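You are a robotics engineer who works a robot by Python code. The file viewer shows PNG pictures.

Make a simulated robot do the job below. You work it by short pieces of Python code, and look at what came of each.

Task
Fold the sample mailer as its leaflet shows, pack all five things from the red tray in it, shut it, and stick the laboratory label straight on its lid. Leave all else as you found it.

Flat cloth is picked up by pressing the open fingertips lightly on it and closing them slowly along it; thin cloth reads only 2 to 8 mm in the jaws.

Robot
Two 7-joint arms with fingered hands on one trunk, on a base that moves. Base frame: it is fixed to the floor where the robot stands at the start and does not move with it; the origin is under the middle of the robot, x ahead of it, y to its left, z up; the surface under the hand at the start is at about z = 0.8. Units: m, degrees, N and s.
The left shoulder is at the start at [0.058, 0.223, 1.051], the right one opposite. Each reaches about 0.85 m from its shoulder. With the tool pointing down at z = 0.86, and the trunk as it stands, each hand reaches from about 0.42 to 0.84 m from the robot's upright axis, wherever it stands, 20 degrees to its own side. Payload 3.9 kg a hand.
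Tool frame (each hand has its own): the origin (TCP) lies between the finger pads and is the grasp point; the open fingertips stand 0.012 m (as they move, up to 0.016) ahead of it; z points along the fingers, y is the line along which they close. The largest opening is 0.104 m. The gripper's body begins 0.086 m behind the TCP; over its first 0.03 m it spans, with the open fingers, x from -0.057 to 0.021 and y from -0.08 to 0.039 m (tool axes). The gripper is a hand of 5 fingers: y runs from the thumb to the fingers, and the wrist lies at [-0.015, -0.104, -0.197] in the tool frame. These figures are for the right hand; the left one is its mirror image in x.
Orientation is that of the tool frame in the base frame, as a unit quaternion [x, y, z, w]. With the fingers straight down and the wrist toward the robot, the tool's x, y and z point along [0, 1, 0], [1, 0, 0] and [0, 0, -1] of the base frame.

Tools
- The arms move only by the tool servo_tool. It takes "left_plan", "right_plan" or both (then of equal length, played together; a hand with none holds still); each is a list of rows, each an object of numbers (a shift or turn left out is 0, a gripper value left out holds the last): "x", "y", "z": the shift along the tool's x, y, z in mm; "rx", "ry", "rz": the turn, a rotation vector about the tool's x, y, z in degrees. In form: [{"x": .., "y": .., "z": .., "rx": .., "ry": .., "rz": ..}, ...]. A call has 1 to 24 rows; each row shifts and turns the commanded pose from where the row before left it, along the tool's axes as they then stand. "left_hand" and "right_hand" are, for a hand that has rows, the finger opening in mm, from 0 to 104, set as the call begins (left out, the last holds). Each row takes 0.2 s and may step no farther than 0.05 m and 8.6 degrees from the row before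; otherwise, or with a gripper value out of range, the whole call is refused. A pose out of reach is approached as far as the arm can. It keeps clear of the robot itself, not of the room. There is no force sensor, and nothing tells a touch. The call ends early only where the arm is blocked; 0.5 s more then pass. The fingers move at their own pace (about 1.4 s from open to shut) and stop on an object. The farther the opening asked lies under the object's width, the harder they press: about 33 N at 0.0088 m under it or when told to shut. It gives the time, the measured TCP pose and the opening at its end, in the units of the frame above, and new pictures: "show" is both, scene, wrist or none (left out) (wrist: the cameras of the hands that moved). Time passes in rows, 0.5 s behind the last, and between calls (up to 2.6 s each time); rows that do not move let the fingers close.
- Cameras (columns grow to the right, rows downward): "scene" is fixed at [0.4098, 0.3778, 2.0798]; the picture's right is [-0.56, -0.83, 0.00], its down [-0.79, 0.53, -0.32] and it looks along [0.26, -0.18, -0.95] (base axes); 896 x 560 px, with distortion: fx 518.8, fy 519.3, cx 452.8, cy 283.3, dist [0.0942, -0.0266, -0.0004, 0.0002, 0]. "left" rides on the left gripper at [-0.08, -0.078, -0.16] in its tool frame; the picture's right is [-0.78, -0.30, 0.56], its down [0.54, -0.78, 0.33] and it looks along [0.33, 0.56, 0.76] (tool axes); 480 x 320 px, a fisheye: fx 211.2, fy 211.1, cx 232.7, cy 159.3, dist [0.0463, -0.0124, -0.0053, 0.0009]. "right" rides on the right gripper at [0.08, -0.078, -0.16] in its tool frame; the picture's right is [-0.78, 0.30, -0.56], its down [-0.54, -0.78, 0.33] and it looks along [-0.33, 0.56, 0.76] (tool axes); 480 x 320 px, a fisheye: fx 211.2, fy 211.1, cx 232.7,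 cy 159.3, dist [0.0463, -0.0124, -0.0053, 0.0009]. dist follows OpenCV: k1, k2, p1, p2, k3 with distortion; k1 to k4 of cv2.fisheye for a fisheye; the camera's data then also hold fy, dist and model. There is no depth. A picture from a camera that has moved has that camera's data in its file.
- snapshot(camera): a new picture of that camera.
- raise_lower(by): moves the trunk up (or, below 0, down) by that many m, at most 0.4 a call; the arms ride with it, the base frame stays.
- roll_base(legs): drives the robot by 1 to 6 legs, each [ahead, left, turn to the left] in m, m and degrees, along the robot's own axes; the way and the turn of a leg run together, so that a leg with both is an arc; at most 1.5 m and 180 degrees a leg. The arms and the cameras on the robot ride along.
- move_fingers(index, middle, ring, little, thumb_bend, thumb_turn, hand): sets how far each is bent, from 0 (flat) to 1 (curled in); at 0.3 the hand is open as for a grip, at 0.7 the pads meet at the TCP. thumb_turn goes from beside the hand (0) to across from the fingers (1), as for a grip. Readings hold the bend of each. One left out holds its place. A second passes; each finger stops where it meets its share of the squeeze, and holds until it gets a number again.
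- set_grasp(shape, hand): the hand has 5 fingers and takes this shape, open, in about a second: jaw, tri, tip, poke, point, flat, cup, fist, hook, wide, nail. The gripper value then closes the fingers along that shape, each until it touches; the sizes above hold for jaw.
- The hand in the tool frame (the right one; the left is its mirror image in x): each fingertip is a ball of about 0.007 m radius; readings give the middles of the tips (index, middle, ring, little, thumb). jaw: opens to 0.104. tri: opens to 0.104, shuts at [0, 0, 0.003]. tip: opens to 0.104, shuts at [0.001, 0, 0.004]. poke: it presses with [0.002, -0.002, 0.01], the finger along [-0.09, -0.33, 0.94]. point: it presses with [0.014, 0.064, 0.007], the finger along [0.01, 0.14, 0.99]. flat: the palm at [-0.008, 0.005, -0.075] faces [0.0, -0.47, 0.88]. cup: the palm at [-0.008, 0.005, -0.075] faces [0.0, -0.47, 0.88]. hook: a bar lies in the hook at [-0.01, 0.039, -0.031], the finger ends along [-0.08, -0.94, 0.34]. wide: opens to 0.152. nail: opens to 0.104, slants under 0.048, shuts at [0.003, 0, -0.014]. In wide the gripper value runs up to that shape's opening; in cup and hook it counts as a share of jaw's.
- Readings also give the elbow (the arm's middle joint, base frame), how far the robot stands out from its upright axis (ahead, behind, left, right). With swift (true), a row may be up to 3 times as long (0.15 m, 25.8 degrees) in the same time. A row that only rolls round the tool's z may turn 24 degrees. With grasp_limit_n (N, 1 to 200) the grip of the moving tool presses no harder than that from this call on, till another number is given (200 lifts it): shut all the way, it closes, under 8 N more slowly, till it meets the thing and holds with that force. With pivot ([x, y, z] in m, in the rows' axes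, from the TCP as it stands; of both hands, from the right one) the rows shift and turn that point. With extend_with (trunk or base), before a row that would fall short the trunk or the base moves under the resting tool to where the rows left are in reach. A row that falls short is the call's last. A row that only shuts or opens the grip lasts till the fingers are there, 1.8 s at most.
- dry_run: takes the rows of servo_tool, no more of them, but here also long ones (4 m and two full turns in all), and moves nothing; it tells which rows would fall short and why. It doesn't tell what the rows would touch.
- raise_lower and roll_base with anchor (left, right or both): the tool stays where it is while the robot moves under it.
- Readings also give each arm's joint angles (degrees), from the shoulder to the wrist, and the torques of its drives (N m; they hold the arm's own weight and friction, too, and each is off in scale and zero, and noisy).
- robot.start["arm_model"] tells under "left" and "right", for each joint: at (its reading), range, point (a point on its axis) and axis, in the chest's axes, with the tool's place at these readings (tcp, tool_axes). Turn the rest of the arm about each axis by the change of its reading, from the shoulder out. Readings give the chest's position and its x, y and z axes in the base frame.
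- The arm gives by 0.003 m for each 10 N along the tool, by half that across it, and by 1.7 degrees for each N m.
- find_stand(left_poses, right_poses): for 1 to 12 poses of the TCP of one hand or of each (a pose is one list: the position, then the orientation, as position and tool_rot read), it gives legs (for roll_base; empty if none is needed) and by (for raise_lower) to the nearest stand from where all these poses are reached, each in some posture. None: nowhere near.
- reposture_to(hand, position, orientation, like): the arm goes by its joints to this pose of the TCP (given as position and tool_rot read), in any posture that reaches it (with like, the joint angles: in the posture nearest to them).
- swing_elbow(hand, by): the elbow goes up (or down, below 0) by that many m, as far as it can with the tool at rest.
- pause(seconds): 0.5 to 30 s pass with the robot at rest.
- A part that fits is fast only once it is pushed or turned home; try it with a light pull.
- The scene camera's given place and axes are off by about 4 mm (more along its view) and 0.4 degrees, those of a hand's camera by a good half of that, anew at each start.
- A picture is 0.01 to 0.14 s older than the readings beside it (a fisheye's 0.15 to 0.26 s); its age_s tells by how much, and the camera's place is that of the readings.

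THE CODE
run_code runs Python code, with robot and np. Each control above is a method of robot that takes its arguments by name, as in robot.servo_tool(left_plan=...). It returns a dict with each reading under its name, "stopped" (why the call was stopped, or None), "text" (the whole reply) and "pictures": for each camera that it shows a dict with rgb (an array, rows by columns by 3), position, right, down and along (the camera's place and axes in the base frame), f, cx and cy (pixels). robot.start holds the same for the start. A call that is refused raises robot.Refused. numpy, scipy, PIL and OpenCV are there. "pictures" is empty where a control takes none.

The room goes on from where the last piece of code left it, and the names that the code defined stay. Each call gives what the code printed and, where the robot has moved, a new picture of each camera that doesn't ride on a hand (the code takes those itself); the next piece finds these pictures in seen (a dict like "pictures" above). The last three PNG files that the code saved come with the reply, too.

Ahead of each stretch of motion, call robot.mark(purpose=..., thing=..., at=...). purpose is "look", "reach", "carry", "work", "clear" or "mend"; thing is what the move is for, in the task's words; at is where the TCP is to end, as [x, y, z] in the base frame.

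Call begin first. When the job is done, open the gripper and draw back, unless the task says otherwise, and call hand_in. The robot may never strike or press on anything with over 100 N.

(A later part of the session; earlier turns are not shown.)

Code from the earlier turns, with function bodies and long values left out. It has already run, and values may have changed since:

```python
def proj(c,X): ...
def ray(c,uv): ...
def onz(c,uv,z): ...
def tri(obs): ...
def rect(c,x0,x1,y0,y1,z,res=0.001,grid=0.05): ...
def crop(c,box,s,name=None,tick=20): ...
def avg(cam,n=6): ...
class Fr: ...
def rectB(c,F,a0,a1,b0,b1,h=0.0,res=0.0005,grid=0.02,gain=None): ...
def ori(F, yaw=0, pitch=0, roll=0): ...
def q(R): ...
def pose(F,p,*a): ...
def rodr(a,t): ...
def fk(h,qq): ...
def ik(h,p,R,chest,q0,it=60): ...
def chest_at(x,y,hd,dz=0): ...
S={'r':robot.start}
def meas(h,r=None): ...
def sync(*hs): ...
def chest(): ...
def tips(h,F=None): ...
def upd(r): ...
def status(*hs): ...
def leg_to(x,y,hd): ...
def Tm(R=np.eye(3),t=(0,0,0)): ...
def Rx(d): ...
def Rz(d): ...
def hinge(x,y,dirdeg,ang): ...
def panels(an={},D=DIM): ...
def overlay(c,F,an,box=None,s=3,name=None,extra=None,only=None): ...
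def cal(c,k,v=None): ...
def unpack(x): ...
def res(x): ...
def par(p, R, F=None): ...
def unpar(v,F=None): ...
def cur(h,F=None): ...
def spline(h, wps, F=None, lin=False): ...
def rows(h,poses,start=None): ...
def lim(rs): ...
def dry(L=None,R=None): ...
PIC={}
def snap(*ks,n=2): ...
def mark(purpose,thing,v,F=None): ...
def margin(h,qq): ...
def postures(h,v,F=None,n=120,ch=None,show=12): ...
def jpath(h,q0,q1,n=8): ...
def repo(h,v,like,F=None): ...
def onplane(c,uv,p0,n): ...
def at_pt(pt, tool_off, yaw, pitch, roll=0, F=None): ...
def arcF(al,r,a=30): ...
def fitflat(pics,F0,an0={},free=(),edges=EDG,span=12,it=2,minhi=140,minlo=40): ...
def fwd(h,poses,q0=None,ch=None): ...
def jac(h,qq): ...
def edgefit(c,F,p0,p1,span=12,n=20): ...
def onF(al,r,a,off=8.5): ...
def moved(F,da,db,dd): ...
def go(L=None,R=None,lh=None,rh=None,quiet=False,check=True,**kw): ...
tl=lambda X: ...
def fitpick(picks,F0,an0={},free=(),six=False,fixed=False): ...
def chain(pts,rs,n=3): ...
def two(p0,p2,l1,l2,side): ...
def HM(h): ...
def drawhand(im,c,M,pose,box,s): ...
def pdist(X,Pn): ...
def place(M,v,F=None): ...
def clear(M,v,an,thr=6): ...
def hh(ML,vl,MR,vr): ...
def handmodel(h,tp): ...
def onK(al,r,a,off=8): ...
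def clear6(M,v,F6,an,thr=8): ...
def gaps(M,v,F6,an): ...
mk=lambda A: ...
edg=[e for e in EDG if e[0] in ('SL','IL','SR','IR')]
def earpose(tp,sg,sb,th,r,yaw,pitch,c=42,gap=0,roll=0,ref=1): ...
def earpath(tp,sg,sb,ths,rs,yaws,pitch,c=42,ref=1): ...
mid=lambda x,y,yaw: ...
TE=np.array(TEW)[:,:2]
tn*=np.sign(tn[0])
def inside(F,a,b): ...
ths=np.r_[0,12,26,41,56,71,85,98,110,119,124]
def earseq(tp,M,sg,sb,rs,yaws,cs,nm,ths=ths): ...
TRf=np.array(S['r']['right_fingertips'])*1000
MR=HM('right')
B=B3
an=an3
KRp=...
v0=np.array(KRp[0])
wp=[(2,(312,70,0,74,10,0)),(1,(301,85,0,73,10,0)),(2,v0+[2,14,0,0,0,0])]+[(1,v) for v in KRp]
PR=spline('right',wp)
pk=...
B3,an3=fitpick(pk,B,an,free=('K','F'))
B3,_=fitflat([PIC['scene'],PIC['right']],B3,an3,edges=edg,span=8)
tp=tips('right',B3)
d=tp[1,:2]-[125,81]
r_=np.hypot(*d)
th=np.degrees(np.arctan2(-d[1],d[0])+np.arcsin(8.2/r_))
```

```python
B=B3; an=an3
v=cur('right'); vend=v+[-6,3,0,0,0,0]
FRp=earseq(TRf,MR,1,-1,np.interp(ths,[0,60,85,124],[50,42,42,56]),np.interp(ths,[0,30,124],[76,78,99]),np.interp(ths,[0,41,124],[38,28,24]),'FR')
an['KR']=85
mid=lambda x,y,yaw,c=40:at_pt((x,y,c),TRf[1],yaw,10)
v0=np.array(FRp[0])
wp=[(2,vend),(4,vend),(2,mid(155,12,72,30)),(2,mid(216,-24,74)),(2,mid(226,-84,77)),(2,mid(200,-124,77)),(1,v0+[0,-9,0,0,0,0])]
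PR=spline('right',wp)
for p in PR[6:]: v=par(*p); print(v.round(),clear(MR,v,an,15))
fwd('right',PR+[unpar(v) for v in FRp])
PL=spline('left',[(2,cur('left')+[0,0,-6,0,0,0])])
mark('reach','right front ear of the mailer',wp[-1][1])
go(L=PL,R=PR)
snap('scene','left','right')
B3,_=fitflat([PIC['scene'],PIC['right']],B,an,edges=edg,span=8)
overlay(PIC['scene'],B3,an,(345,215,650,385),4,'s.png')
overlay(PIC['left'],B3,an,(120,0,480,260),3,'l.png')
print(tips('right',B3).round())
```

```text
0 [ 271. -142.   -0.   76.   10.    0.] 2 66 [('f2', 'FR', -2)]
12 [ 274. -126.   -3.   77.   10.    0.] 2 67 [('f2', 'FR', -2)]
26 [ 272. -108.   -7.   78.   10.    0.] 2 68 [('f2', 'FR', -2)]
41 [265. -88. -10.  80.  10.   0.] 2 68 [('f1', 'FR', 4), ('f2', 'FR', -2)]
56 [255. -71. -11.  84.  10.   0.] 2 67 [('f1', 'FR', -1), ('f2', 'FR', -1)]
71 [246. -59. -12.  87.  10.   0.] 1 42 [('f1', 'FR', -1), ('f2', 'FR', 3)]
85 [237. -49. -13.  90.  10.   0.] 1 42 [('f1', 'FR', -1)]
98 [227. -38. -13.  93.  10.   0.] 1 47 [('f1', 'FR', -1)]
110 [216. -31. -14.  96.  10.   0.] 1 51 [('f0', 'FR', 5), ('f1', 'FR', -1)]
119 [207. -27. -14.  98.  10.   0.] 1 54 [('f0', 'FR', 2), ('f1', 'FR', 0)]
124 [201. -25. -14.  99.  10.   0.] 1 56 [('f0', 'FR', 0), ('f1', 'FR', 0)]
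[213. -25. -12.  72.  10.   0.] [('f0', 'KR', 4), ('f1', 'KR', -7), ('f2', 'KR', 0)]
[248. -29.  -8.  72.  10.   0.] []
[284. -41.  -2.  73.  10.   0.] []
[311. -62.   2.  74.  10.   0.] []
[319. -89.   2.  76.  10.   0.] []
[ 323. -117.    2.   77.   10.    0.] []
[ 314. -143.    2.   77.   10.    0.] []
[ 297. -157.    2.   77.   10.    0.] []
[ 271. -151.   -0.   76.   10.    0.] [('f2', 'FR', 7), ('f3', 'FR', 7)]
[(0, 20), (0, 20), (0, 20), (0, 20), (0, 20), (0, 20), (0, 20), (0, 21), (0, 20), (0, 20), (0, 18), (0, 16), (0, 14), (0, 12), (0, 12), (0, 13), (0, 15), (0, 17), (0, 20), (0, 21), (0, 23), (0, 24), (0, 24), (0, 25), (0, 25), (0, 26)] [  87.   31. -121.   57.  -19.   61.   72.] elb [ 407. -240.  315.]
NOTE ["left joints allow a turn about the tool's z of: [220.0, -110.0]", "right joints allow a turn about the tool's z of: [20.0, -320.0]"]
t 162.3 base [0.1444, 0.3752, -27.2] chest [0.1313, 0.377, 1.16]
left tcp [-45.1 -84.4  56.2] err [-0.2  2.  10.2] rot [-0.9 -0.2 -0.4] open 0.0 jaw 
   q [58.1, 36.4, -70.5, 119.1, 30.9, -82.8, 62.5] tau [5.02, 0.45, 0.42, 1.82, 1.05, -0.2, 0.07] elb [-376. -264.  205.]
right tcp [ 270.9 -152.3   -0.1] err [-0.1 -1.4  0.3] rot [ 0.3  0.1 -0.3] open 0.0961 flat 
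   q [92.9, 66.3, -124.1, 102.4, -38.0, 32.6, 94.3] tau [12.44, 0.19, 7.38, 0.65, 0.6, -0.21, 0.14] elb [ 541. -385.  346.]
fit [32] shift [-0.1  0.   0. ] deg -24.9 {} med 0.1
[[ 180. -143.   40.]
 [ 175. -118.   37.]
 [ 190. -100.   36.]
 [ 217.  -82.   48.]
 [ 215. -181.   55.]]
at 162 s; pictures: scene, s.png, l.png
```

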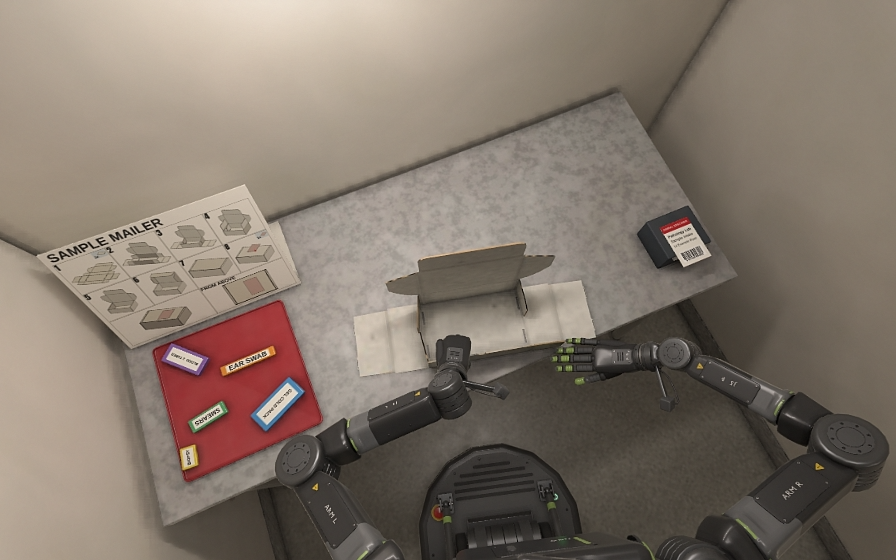

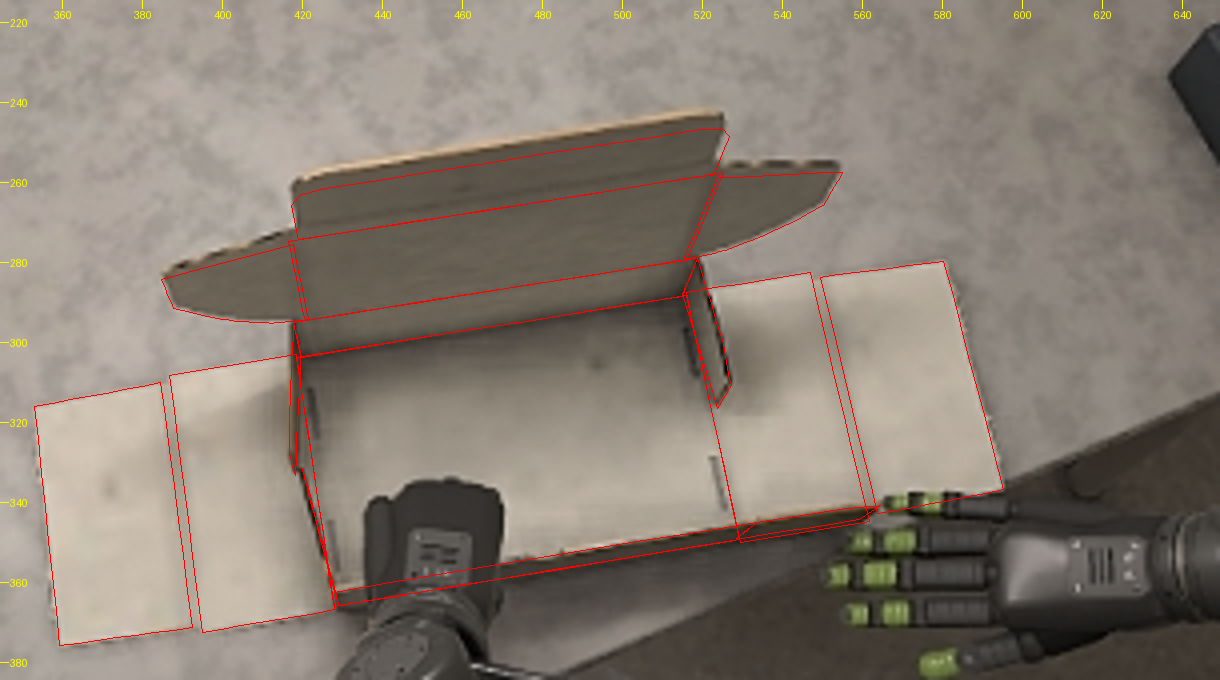

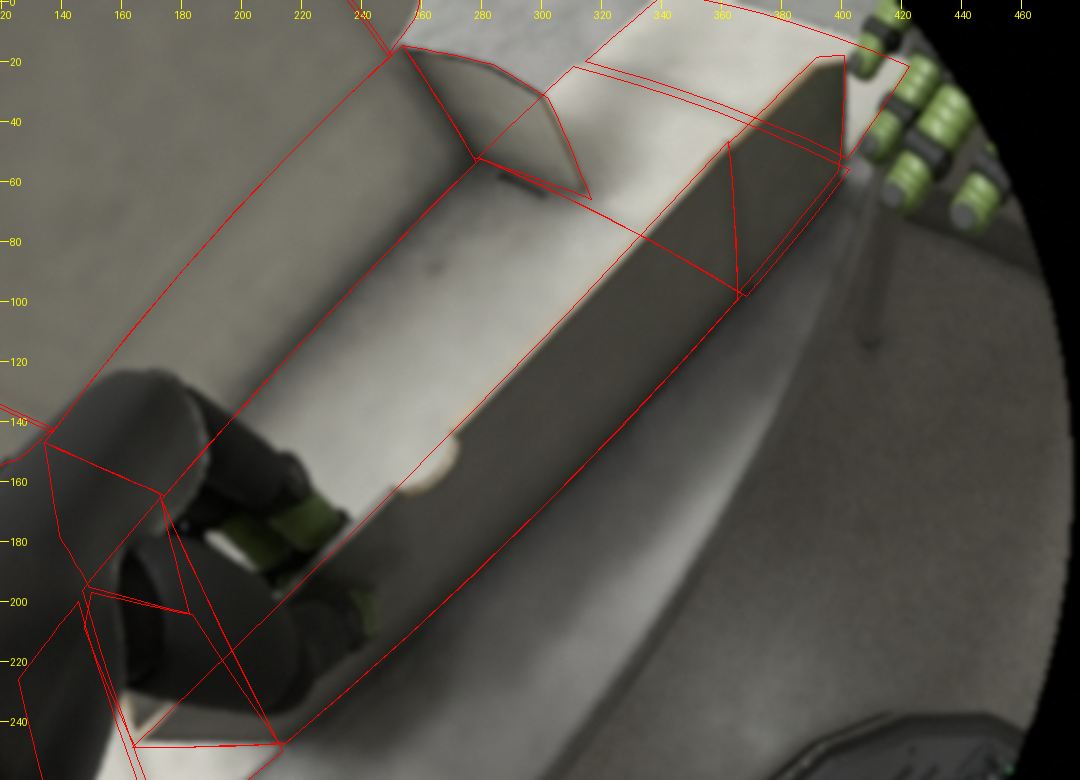

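```python
an['K']=89.8
PR=[unpar(v) for v in FRp]
mark('work','right front ear of the mailer',FRp[-1])
go(R=PR+[PR[-1]]*3)
snap('scene','left','right')
B3,_=fitflat([PIC['scene'],PIC['right']],B,an,edges=edg,span=10)
tp=tips('right',B3); print(tp.round(1))
d=tp[1,:2]-[125,-81]; r_=np.hypot(*d); th=np.degrees(np.arctan2(d[1],d[0])+np.arcsin(8.2/r_)); print('ear',th,r_); an['FR']=th
overlay(PIC['scene'],B3,an,(345,215,650,385),4,'s.png')
overlay(PIC['left'],B3,an,(120,0,480,260),3,'l.png')
print(cur('left',B3).round(1),tips('left',B3).round())
```

```text
NOTE ["right joints allow a turn about the tool's z of: [60.0, -320.0]"]
t 165.5 base [0.1444, 0.3752, -27.2] chest [0.1318, 0.3768, 1.16]
right tcp [200.  -26.1 -14.6] err [-1.  -1.1 -0.2] rot [-0.4  0.1 -0.1] open 0.0961 flat 
   q [82.6, 33.1, -111.5, 57.0, -28.6, 63.3, 76.4] tau [19.43, 0.16, 6.93, 0.46, 1.05, 0.27, 0.21] elb [ 413. -247.  299.]
fit [24, 5] shift [-0.4  0.2  0. ] deg -24.83 {} med 0.18
[[113.3 -51.2  25.9]
 [ 99.2 -31.2  24.3]
 [107.9  -9.   22.1]
 [125.7  17.1  34.2]
 [160.7 -74.4  41. ]]
ear 125.81646333573583 56.135432034568694
[-44.6 -86.5  46.  -14.8   0.    0. ] [[-37. -78.  52.]
 [-54. -78.  53.]
 [-72. -77.  57.]
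 [-86. -72.  69.]
 [-45. -90.  55.]]
at 166 s; pictures: scene, s.png, l.png
```

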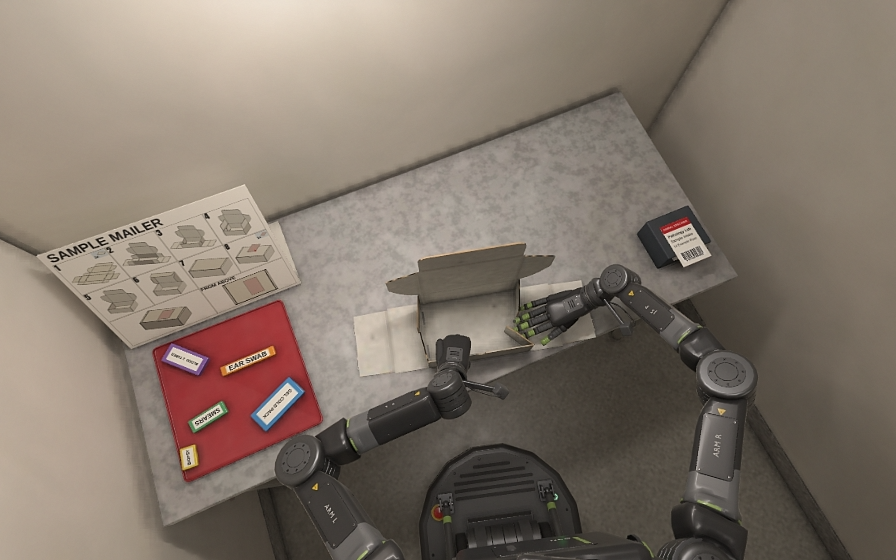

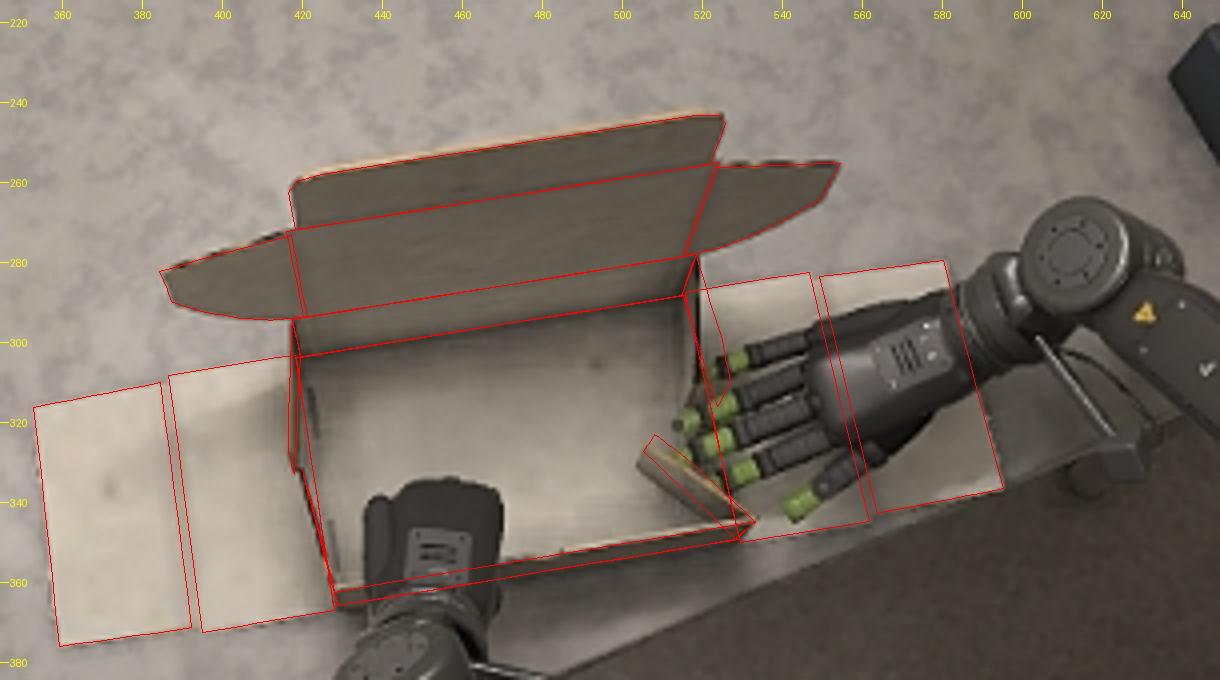

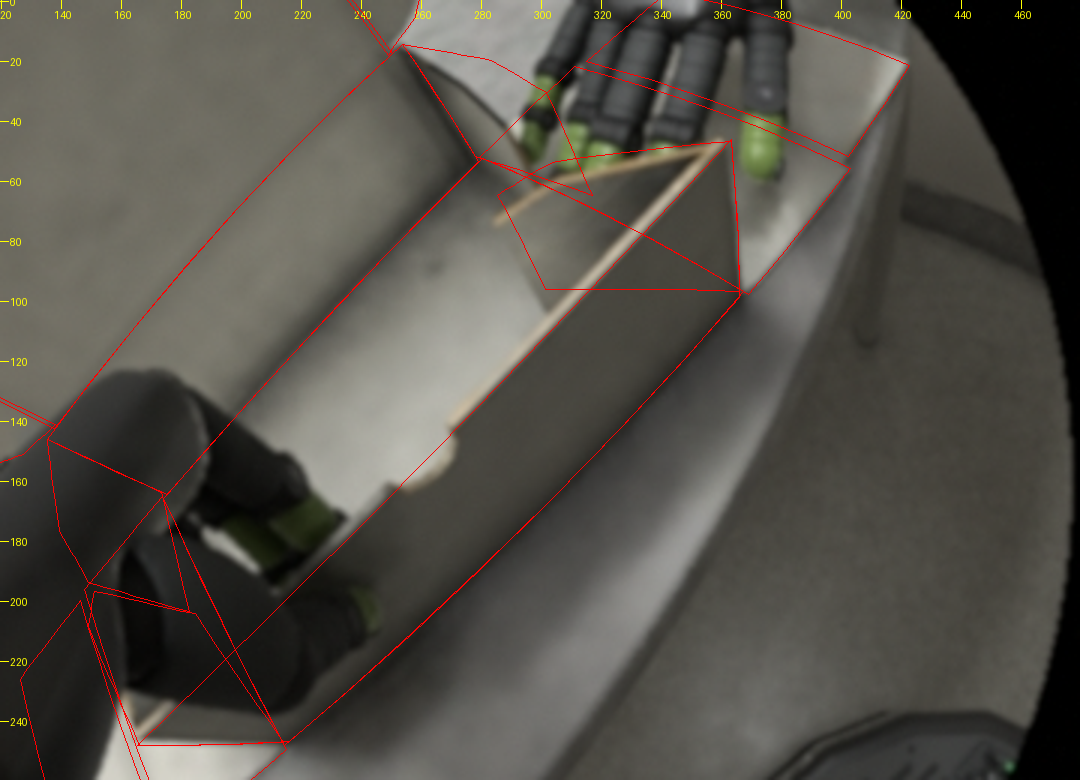

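```python
B=B3; an['FR']=90
vl=cur('left'); print(vl.round(1))
# predicted frame after a -14 deg turn about the pinch
def turned(F,pa,pb,dd,da=0,db=0):
    t=np.radians(dd); R_=np.array([[np.cos(t),-np.sin(t)],[np.sin(t),np.cos(t)]]); o=np.array([pa,pb])-R_@[pa,pb]+[da,db]; return moved(F,o[0],o[1],dd)
Bn=turned(B,vl[0],vl[1],-14)
PL=spline('left',[(2,vl+[0,0,8,0,0,0]),(1,vl+[0,0,9,-1,0,0]),(5,vl+[0,0,9,-13.5,0,0]),(1,vl+[0,0,7,-14,0,0]),(2,vl+[0,0,-3,-14,0,0])])
v=cur('right',Bn); print(v.round())
PR=spline('right',[(3,par(*unpar((275,-28,-4,97,12,0)),Bn)),(4,(345,-20,10,98,24,0)),(4,(385,-45,10,90,38,0))],Bn)
for i,r in enumerate(PR):
    f=min(1,max(0,(i-1.5)/6)); Fi=turned(B,vl[0],vl[1],-14*f); w=par(*r); print(par(*r,Bn).round(),clear6(MR,w,Fi,an,12))
qq=fwd('right',PR)
def jawtips(g): y=g/2+7; return np.array([[6,y,4],[-11,y,4],[-28,y+1,0],[-43,y+1,-19+7*(1-g/104)],[0,-y-1,2.5]])
fwd('right',[unpar(at_pt(p,jawtips(g)[1],90,pt),Bn) for p,g,pt in [((320,-41,-35),104,45),((265,-41,-40),104,45),((260,-41,30),104,45),((214,-35,103),104,45),((116,-25,134),50,45),((87,-20,96),50,38),((78,-20,50),50,21),((113,-20,35),10,0)]],qq)
for nm,ab in dict(centre=(0,0),corner=(300,-77),floorFR=(128,-81),tip=(262,-41),ring=(268,-24),little=(285,-9)).items(): print(nm,round(inside(Bn,*ab)))
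```

```text
[-44.6 -86.5  46.  -14.8   0.    0. ]
[179.  32. -14. 113.  10.   0.]
[204.  43. -11. 113.  10.   0.] [('f0', 'FR', 7), ('f1', 'FR', -7), ('f2', 'FR', 0), ('f2', 'KR', -1)]
[228.  47.  -7. 112.  11.   0.] []
[251.  48.  -4. 111.  12.   0.] []
[277.  39.   0. 109.  14.   0.] []
[303.  18.   5. 105.  17.   0.] []
[327.  -4.   8. 101.  21.   0.] []
[345. -20.  10.  98.  24.   0.] []
[359. -29.  10.  96.  27.   0.] []
[370. -37.  10.  93.  31.   0.] []
[380. -42.  10.  92.  34.   0.] []
[385. -45.  10.  90.  38.   0.] []
[(0, 36), (0, 36), (0, 37), (0, 37), (0, 38), (0, 39), (0, 40), (0, 42), (0, 43), (0, 44), (0, 41)] [  65.   69. -103.   68.   -0.   74.   53.] elb [ 543. -417.  292.]
[(0, 30), (0, 40), (0, 44), (0, 44), (0, 46), (0, 42), (0, 25), (0, 2)] [ 113.   27. -145.   96.  -15.   20.  104.] elb [ 391. -243.  445.]
centre 123
corner -84
floorFR -8
tip -35
ring -22
little -17
at 166 s; pictures: none, as the robot has not moved
```

```python
Bn=turned(B,vl[0],vl[1],-16)
PL=spline('left',[(2,vl+[0,0,8,0,0,0]),(1,vl+[0,0,9,-1,0,0]),(5,vl+[0,0,9,-15.5,0,0]),(1,vl+[0,0,7,-16,0,0]),(2,vl+[0,0,-3,-16,0,0])])
PR=spline('right',[(3,par(*unpar((275,-28,-4,97,12,0)),Bn)),(4,(345,-15,10,99,24,0)),(4,(392,-48,0,90,42,0))],Bn)
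mark('work','mailer (turn its right side panel over the table edge)',(-45,-86,55),Bn)
go(L=PL,R=PR)
upd(robot.set_grasp(shape='jaw',hand='right'))
snap('scene','left','right')
overlay(PIC['scene'],Bn,an,(345,215,650,405),4,'s.png')
overlay(PIC['left'],Bn,an,(120,0,480,260),3,'l.png')
overlay(PIC['right'],Bn,an,(0,0,480,320),2,'r.png')
```

```text
NOTE ["left joints allow a turn about the tool's z of: [210.0, -60.0]", "right joints allow a turn about the tool's z of: [90.0, -260.0]"]
t 169.0 base [0.1444, 0.3752, -27.2] chest [0.1301, 0.3781, 1.1596]
left tcp [-45.6 -84.9  55.9] err [-1.   1.6 12.9] rot [-0.9  0.1 -0.2] open 0.0 jaw 
   q [60.0, 41.0, -71.4, 117.7, 40.0, -69.9, 45.9] tau [4.2, -0.12, -0.9, 0.87, 0.63, -0.12, 0.01] elb [-398. -271.  219.]
right tcp [ 385.  -170.4    0.3] err [-0.7 -0.6  0.3] rot [ 0.1 -0.   0. ] open 0.0002 flat 
   q [62.4, 70.9, -105.0, 68.7, 6.3, 75.2, 46.8] tau [10.19, 6.31, 6.12, -0.1, 0.85, 0.67, 0.09] elb [ 546. -428.  288.]
at 170 s; pictures: scene, s.png, l.png, r.png
```

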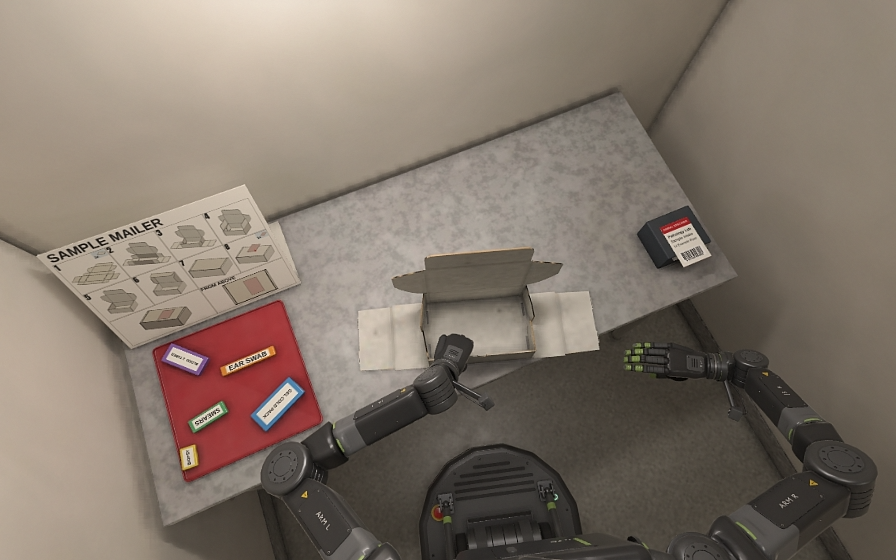

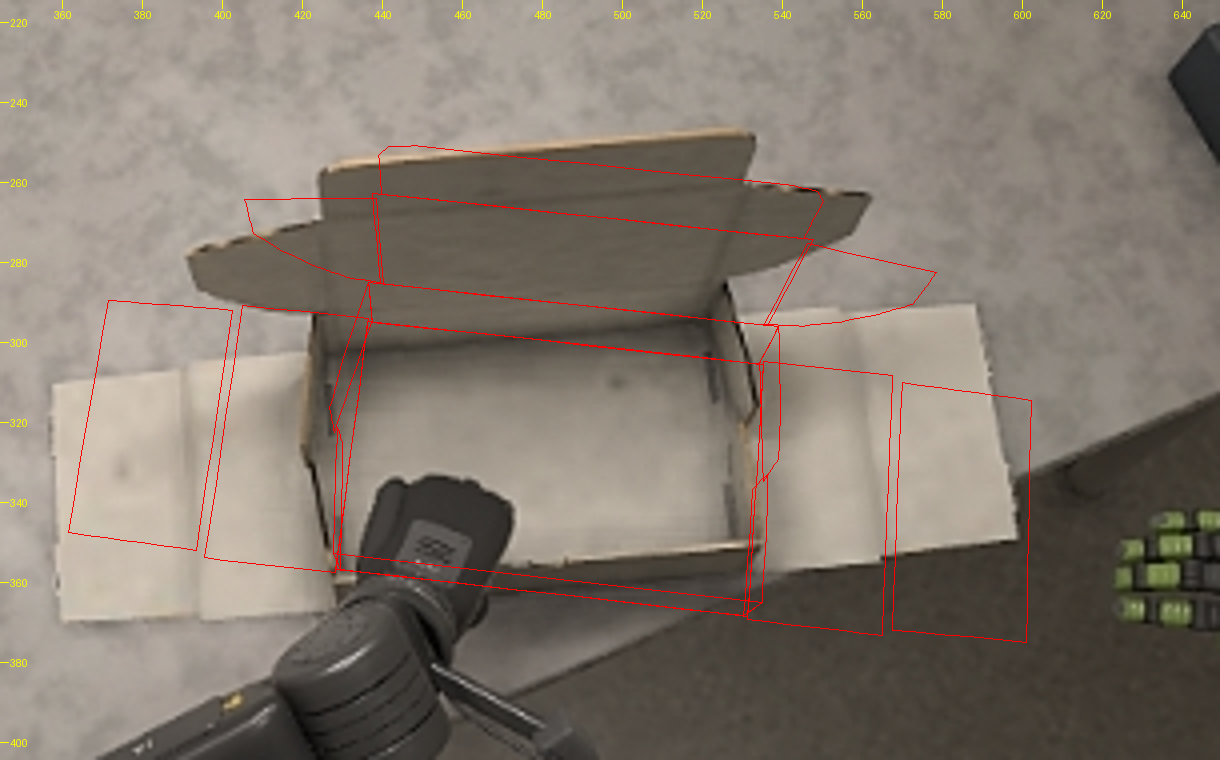

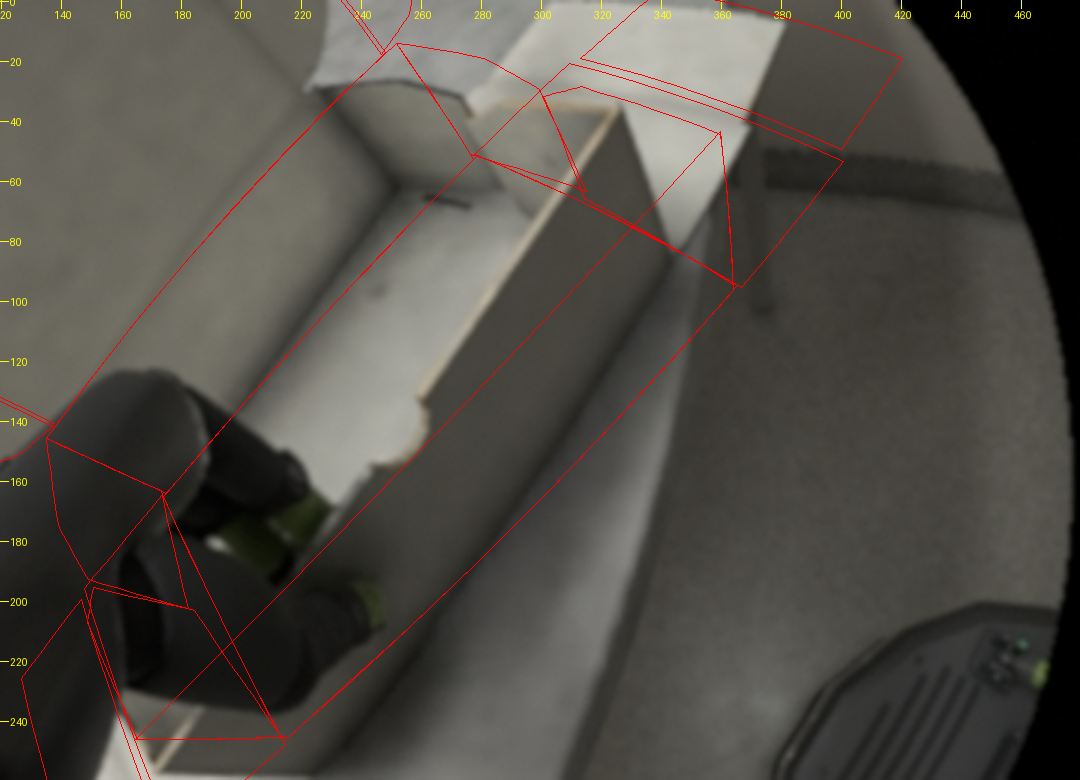

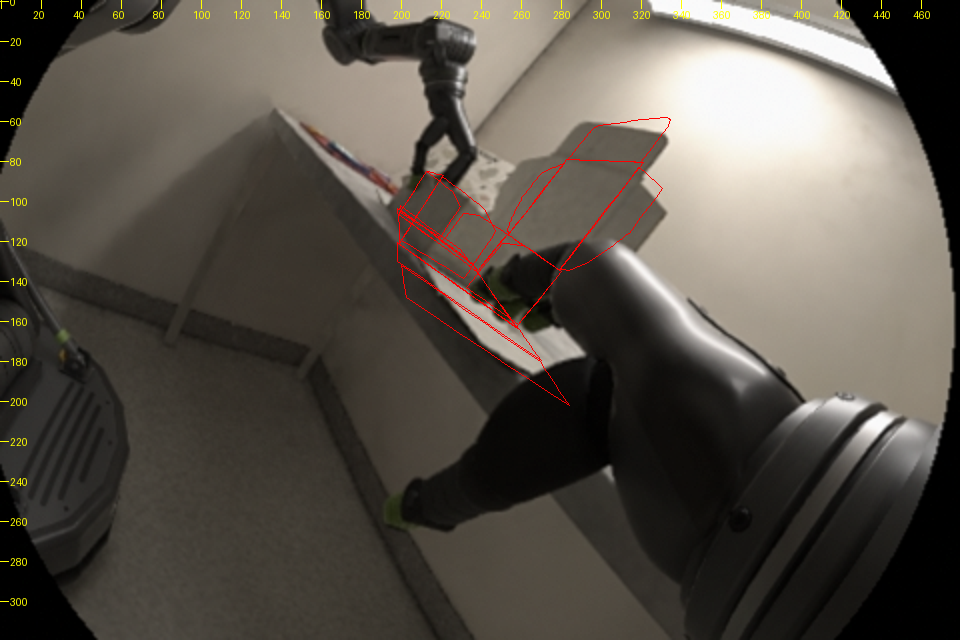

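```python
vl=cur('left'); print(vl.round(1), tips('left').round())
up=vl.copy(); up[2]=61
mark('mend','mailer (turn its right side panel over the table edge)',(-45,-86,56),Bn)
go(L=spline('left',[(2,up),(4,up),(3,vl+[0,0,1,0,0,0])],lin=True))
snap('scene','left','right')
overlay(PIC['scene'],Bn,an,(345,215,650,405),4,'s.png')
overlay(PIC['left'],Bn,an,(120,0,480,260),3,'l.png')
overlay(PIC['right'],Bn,an,(0,0,480,320),2,'r.png')
```

```text
[-44.6 -86.5  43.  -30.8   0.    0. ] [[-35. -80.  51.]
 [-54. -78.  54.]
 [-70. -75.  58.]
 [-81. -62.  69.]
 [-45. -91.  55.]]
NOTE ["left joints allow a turn about the tool's z of: [210.0, -60.0]"]
t 172.3 base [0.1443, 0.3753, -27.2] chest [0.1297, 0.3779, 1.1598]
left tcp [-46.6 -85.6  55.4] err [-2.   0.9 11.4] rot [-0.9  0.1 -0.2] open 0.0 jaw 
   q [59.7, 40.9, -71.1, 117.8, 40.0, -70.1, 45.7] tau [4.7, 0.56, 0.07, 0.12, 0.18, -0.36, 0.0] elb [-398. -271.  219.]
at 172 s; pictures: scene, s.png, l.png, r.png
```

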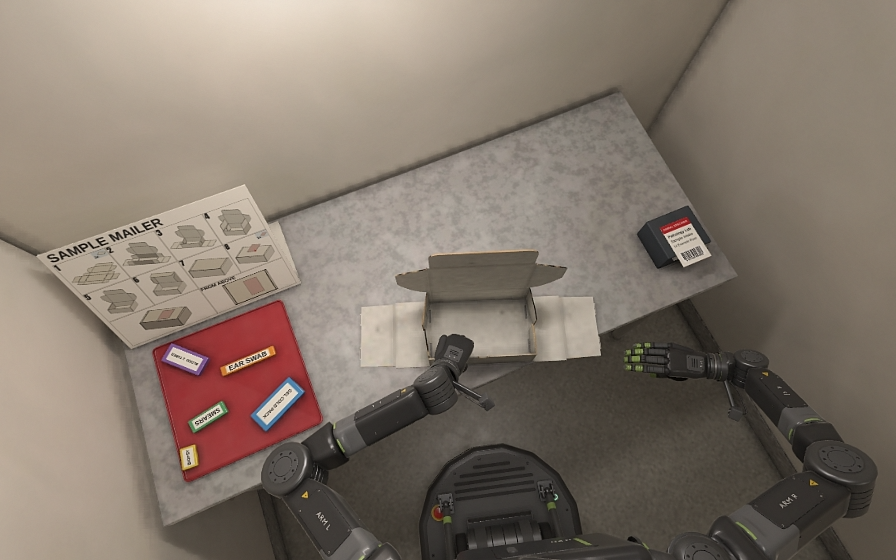

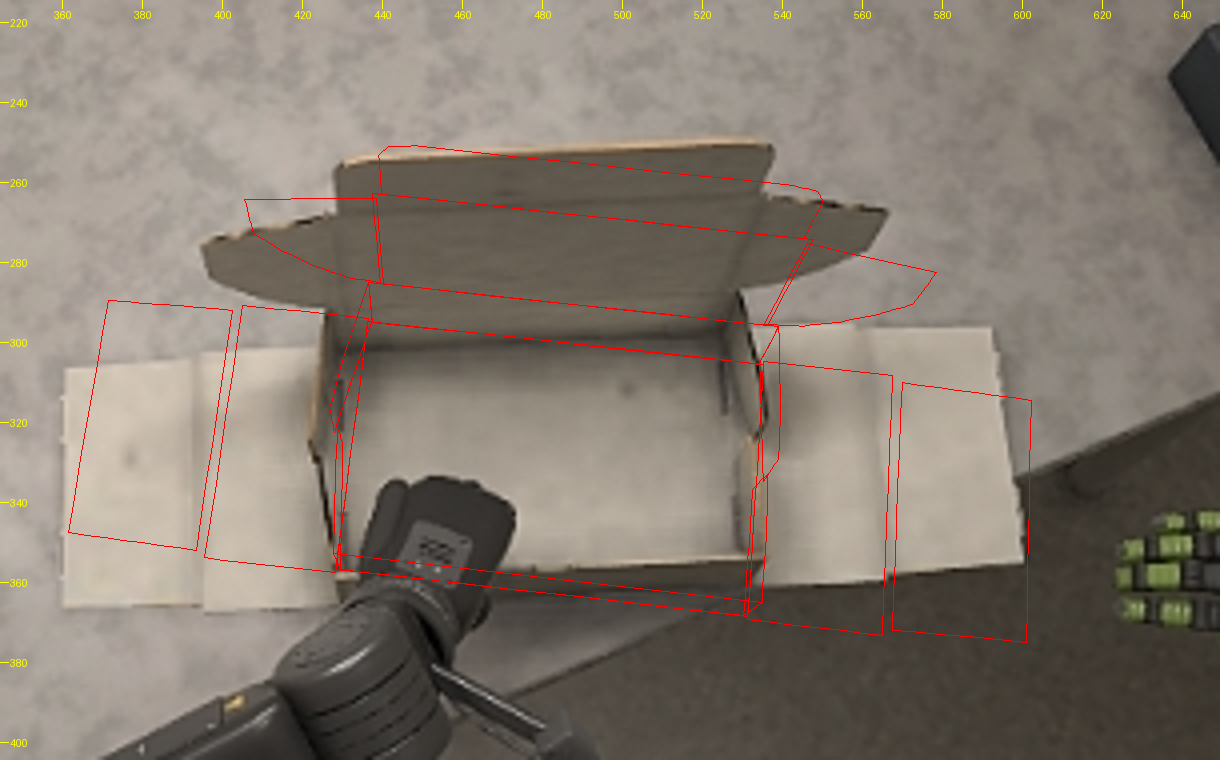

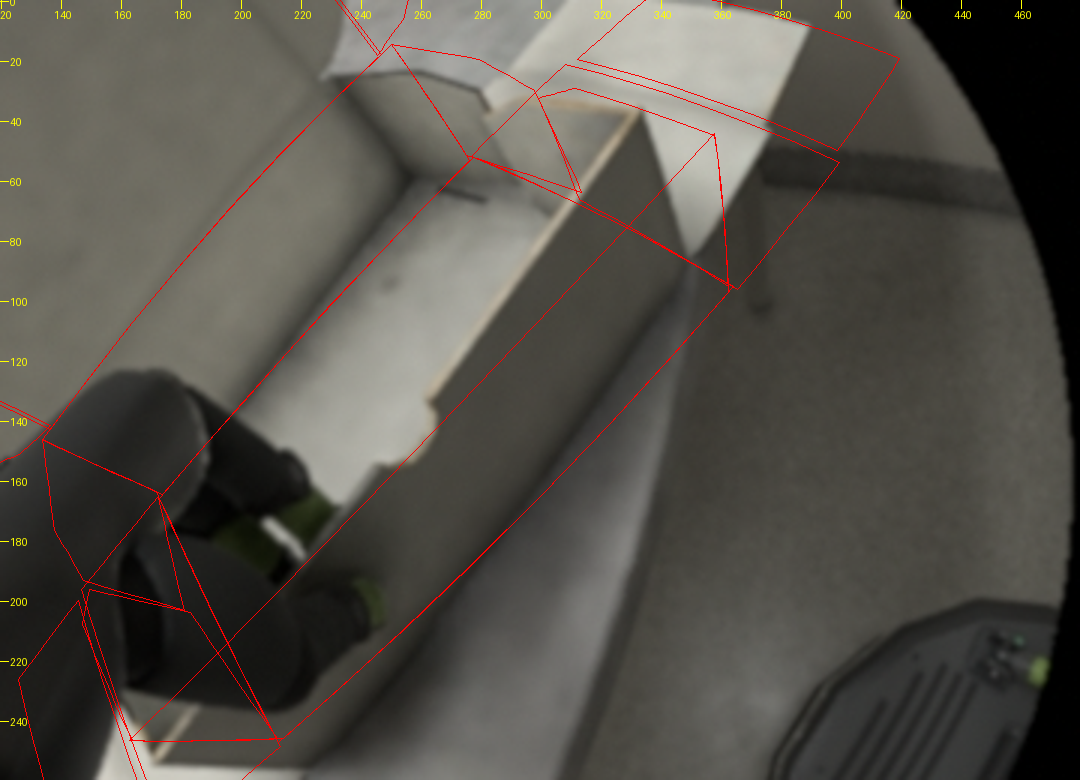

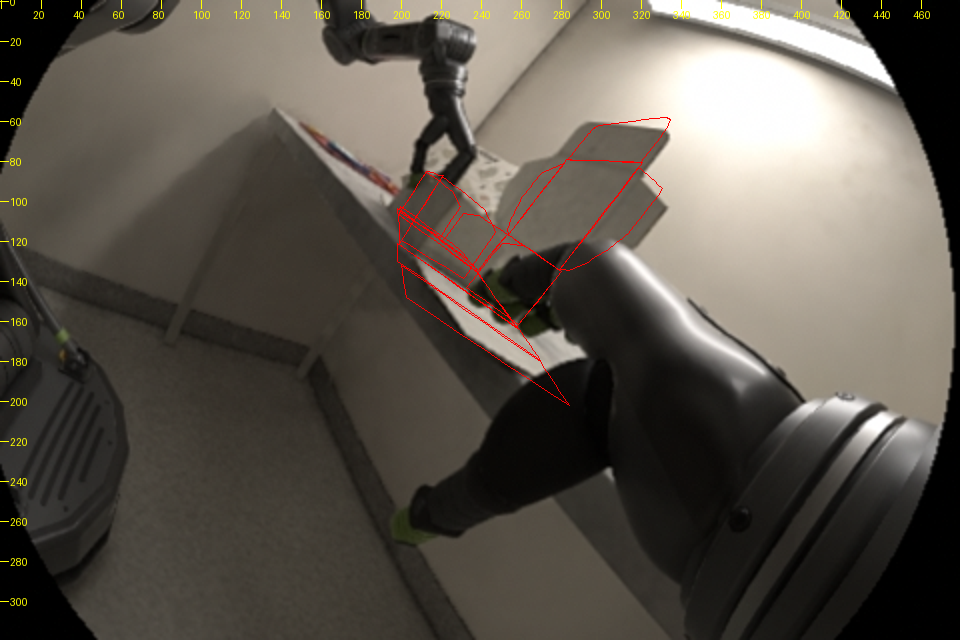

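```python
pk=[('scene','IL',1,(360.5,365.5)),('scene','IL',2,(360.5,306.5)),('scene','IR',1,(592,296.5)),('scene','IR',2,(600,355)),('scene','WR',5,(566.5,267.5)),('scene','WL',5,(394.5,275.5)),('left','F',1,(331,35))]
B3,an3=fitpick(pk,B,an,free=('K','F'))
B3,_=fitflat([PIC['scene']],B3,an3,edges=edg,span=8); B=B3; an=an3
vl=cur('left'); print(vl.round(1),cur('right').round())
Bn=moved(B,-16,-32,0)
for nm,ab in dict(centre=(0,0),corner=(300,-77),floorFR=(128,-81),pinch=(-45,-81),tip=(268,-50),ring=(270,-33),little=(285,-18)).items(): print(nm,round(inside(B,*ab)),round(inside(Bn,*ab)))
MR=HM('right'); TRj=np.array(S['r']['right_fingertips'])*1000; print(TRj)
vr=at_pt((330,-58,-22),TRj[1],90,45); print(np.round(vr))
PL=spline('left',[(2,vl+[0,0,15,0,0,0]),(4,vl+[-16,-32,15,0,0,0]),(3,vl+[-16,-32,0,0,0,0])])
PR=spline('right',[(9,vr)],Bn)
def tabclear(M,v,F=None):
    W=place(M,v,F); F=F or B; out=[]
    for k,s in W.items():
        X=F.w(s[:,:3]/1000); d=-((X[:,:2]-TE[0])@tn)*1000; h=s[:,2]
        dd=np.where(d<0,h,np.where(h>0,np.hypot(d,h),d))-s[:,3]; out.append((round(dd.min()),k))
    return min(out)
for r in PR[::2]: w=par(*r,Bn); print(w.round(),tabclear(MR,w,Bn),[c for c in clear6(MR,par(*r),Bn,an,15) if c[1]!='table'])
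fwd('right',PR)
```

```text
pose [ 11.6 -11.7  -6.9   0.    0.    0. ] deg -31.7 {'K': 89.1, 'F': 91.6} res [0.5 0.6 0.5 0.3 0.3 0.4 0.2]
fit [35] shift [ 0.2 -0.8  0. ] deg -31.71 {} med 0.1
[-47.1 -80.2  44.  -23.9   0.    0. ] [ 390. -111.    0.   81.   42.    0.]
centre 125 101
corner -51 -76
floorFR 5 -20
pinch 65 41
tip -15 -39
ring 0 -24
little 9 -15
[[  6.3  58.9   3.5]
 [-10.7  59.1   4.6]
 [-26.6  59.8  -0.4]
 [-43.   57.4 -18.6]
 [ -0.6 -59.    2.3]]
[375. -69. -61.  90.  45.   0.]
[403. -78.  -7.  82.  42.   0.] (69, 'f2') []
[396. -76. -20.  84.  43.   0.] (58, 'f3') []
[389. -73. -34.  86.  44.   0.] (49, 'f3') []
[382. -71. -47.  88.  44.   0.] (42, 'f3') []
[375. -69. -61.  90.  45.   0.] (37, 'f3') []
[(0, 38), (0, 36), (0, 35), (0, 33), (0, 32), (0, 30), (0, 28), (0, 26), (0, 24)] [  55.   52. -105.   43.    7.   91.   42.] elb [ 519. -291.  221.]
at 172 s; pictures: none, as the robot has not moved
```

```python
mark('work','mailer (bring its right side panel over the table edge)',(-47,-80,56),Bn)
go(L=PL,R=PR)
snap('scene','left','right')
overlay(PIC['scene'],Bn,an,(345,215,650,405),4,'s.png')
overlay(PIC['left'],Bn,an,(120,0,480,260),3,'l.png')
overlay(PIC['right'],Bn,an,(100,0,400,260),3,'r.png')
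```

```text
NOTE ["left joints allow a turn about the tool's z of: [220.0, -110.0]", "right joints allow a turn about the tool's z of: [290.0, -360.0]"]
t 174.6 base [0.1443, 0.3753, -27.2] chest [0.1303, 0.378, 1.1597]
left tcp [ -63.6 -111.3   56.1] err [-0.5  0.9 12.1] rot [-0.9  0.1  0.1] open 0.0 jaw 
   q [57.0, 45.8, -70.3, 124.8, 38.7, -70.8, 47.5] tau [4.39, 1.67, 0.01, 0.64, 0.47, -0.44, 0.06] elb [-396. -331.  222.]
right tcp [ 356.4 -101.3  -58.9] err [-2.7 -0.6  1.6] rot [ 0.1 -0.1  0.1] open 0.1016 jaw 
   q [55.4, 53.1, -104.1, 45.5, 6.5, 89.2, 42.6] tau [13.41, 6.42, 5.03, -0.97, 0.77, 0.82, 0.18] elb [ 522. -293.  223.]
at 175 s; pictures: scene, s.png, l.png, r.png
```

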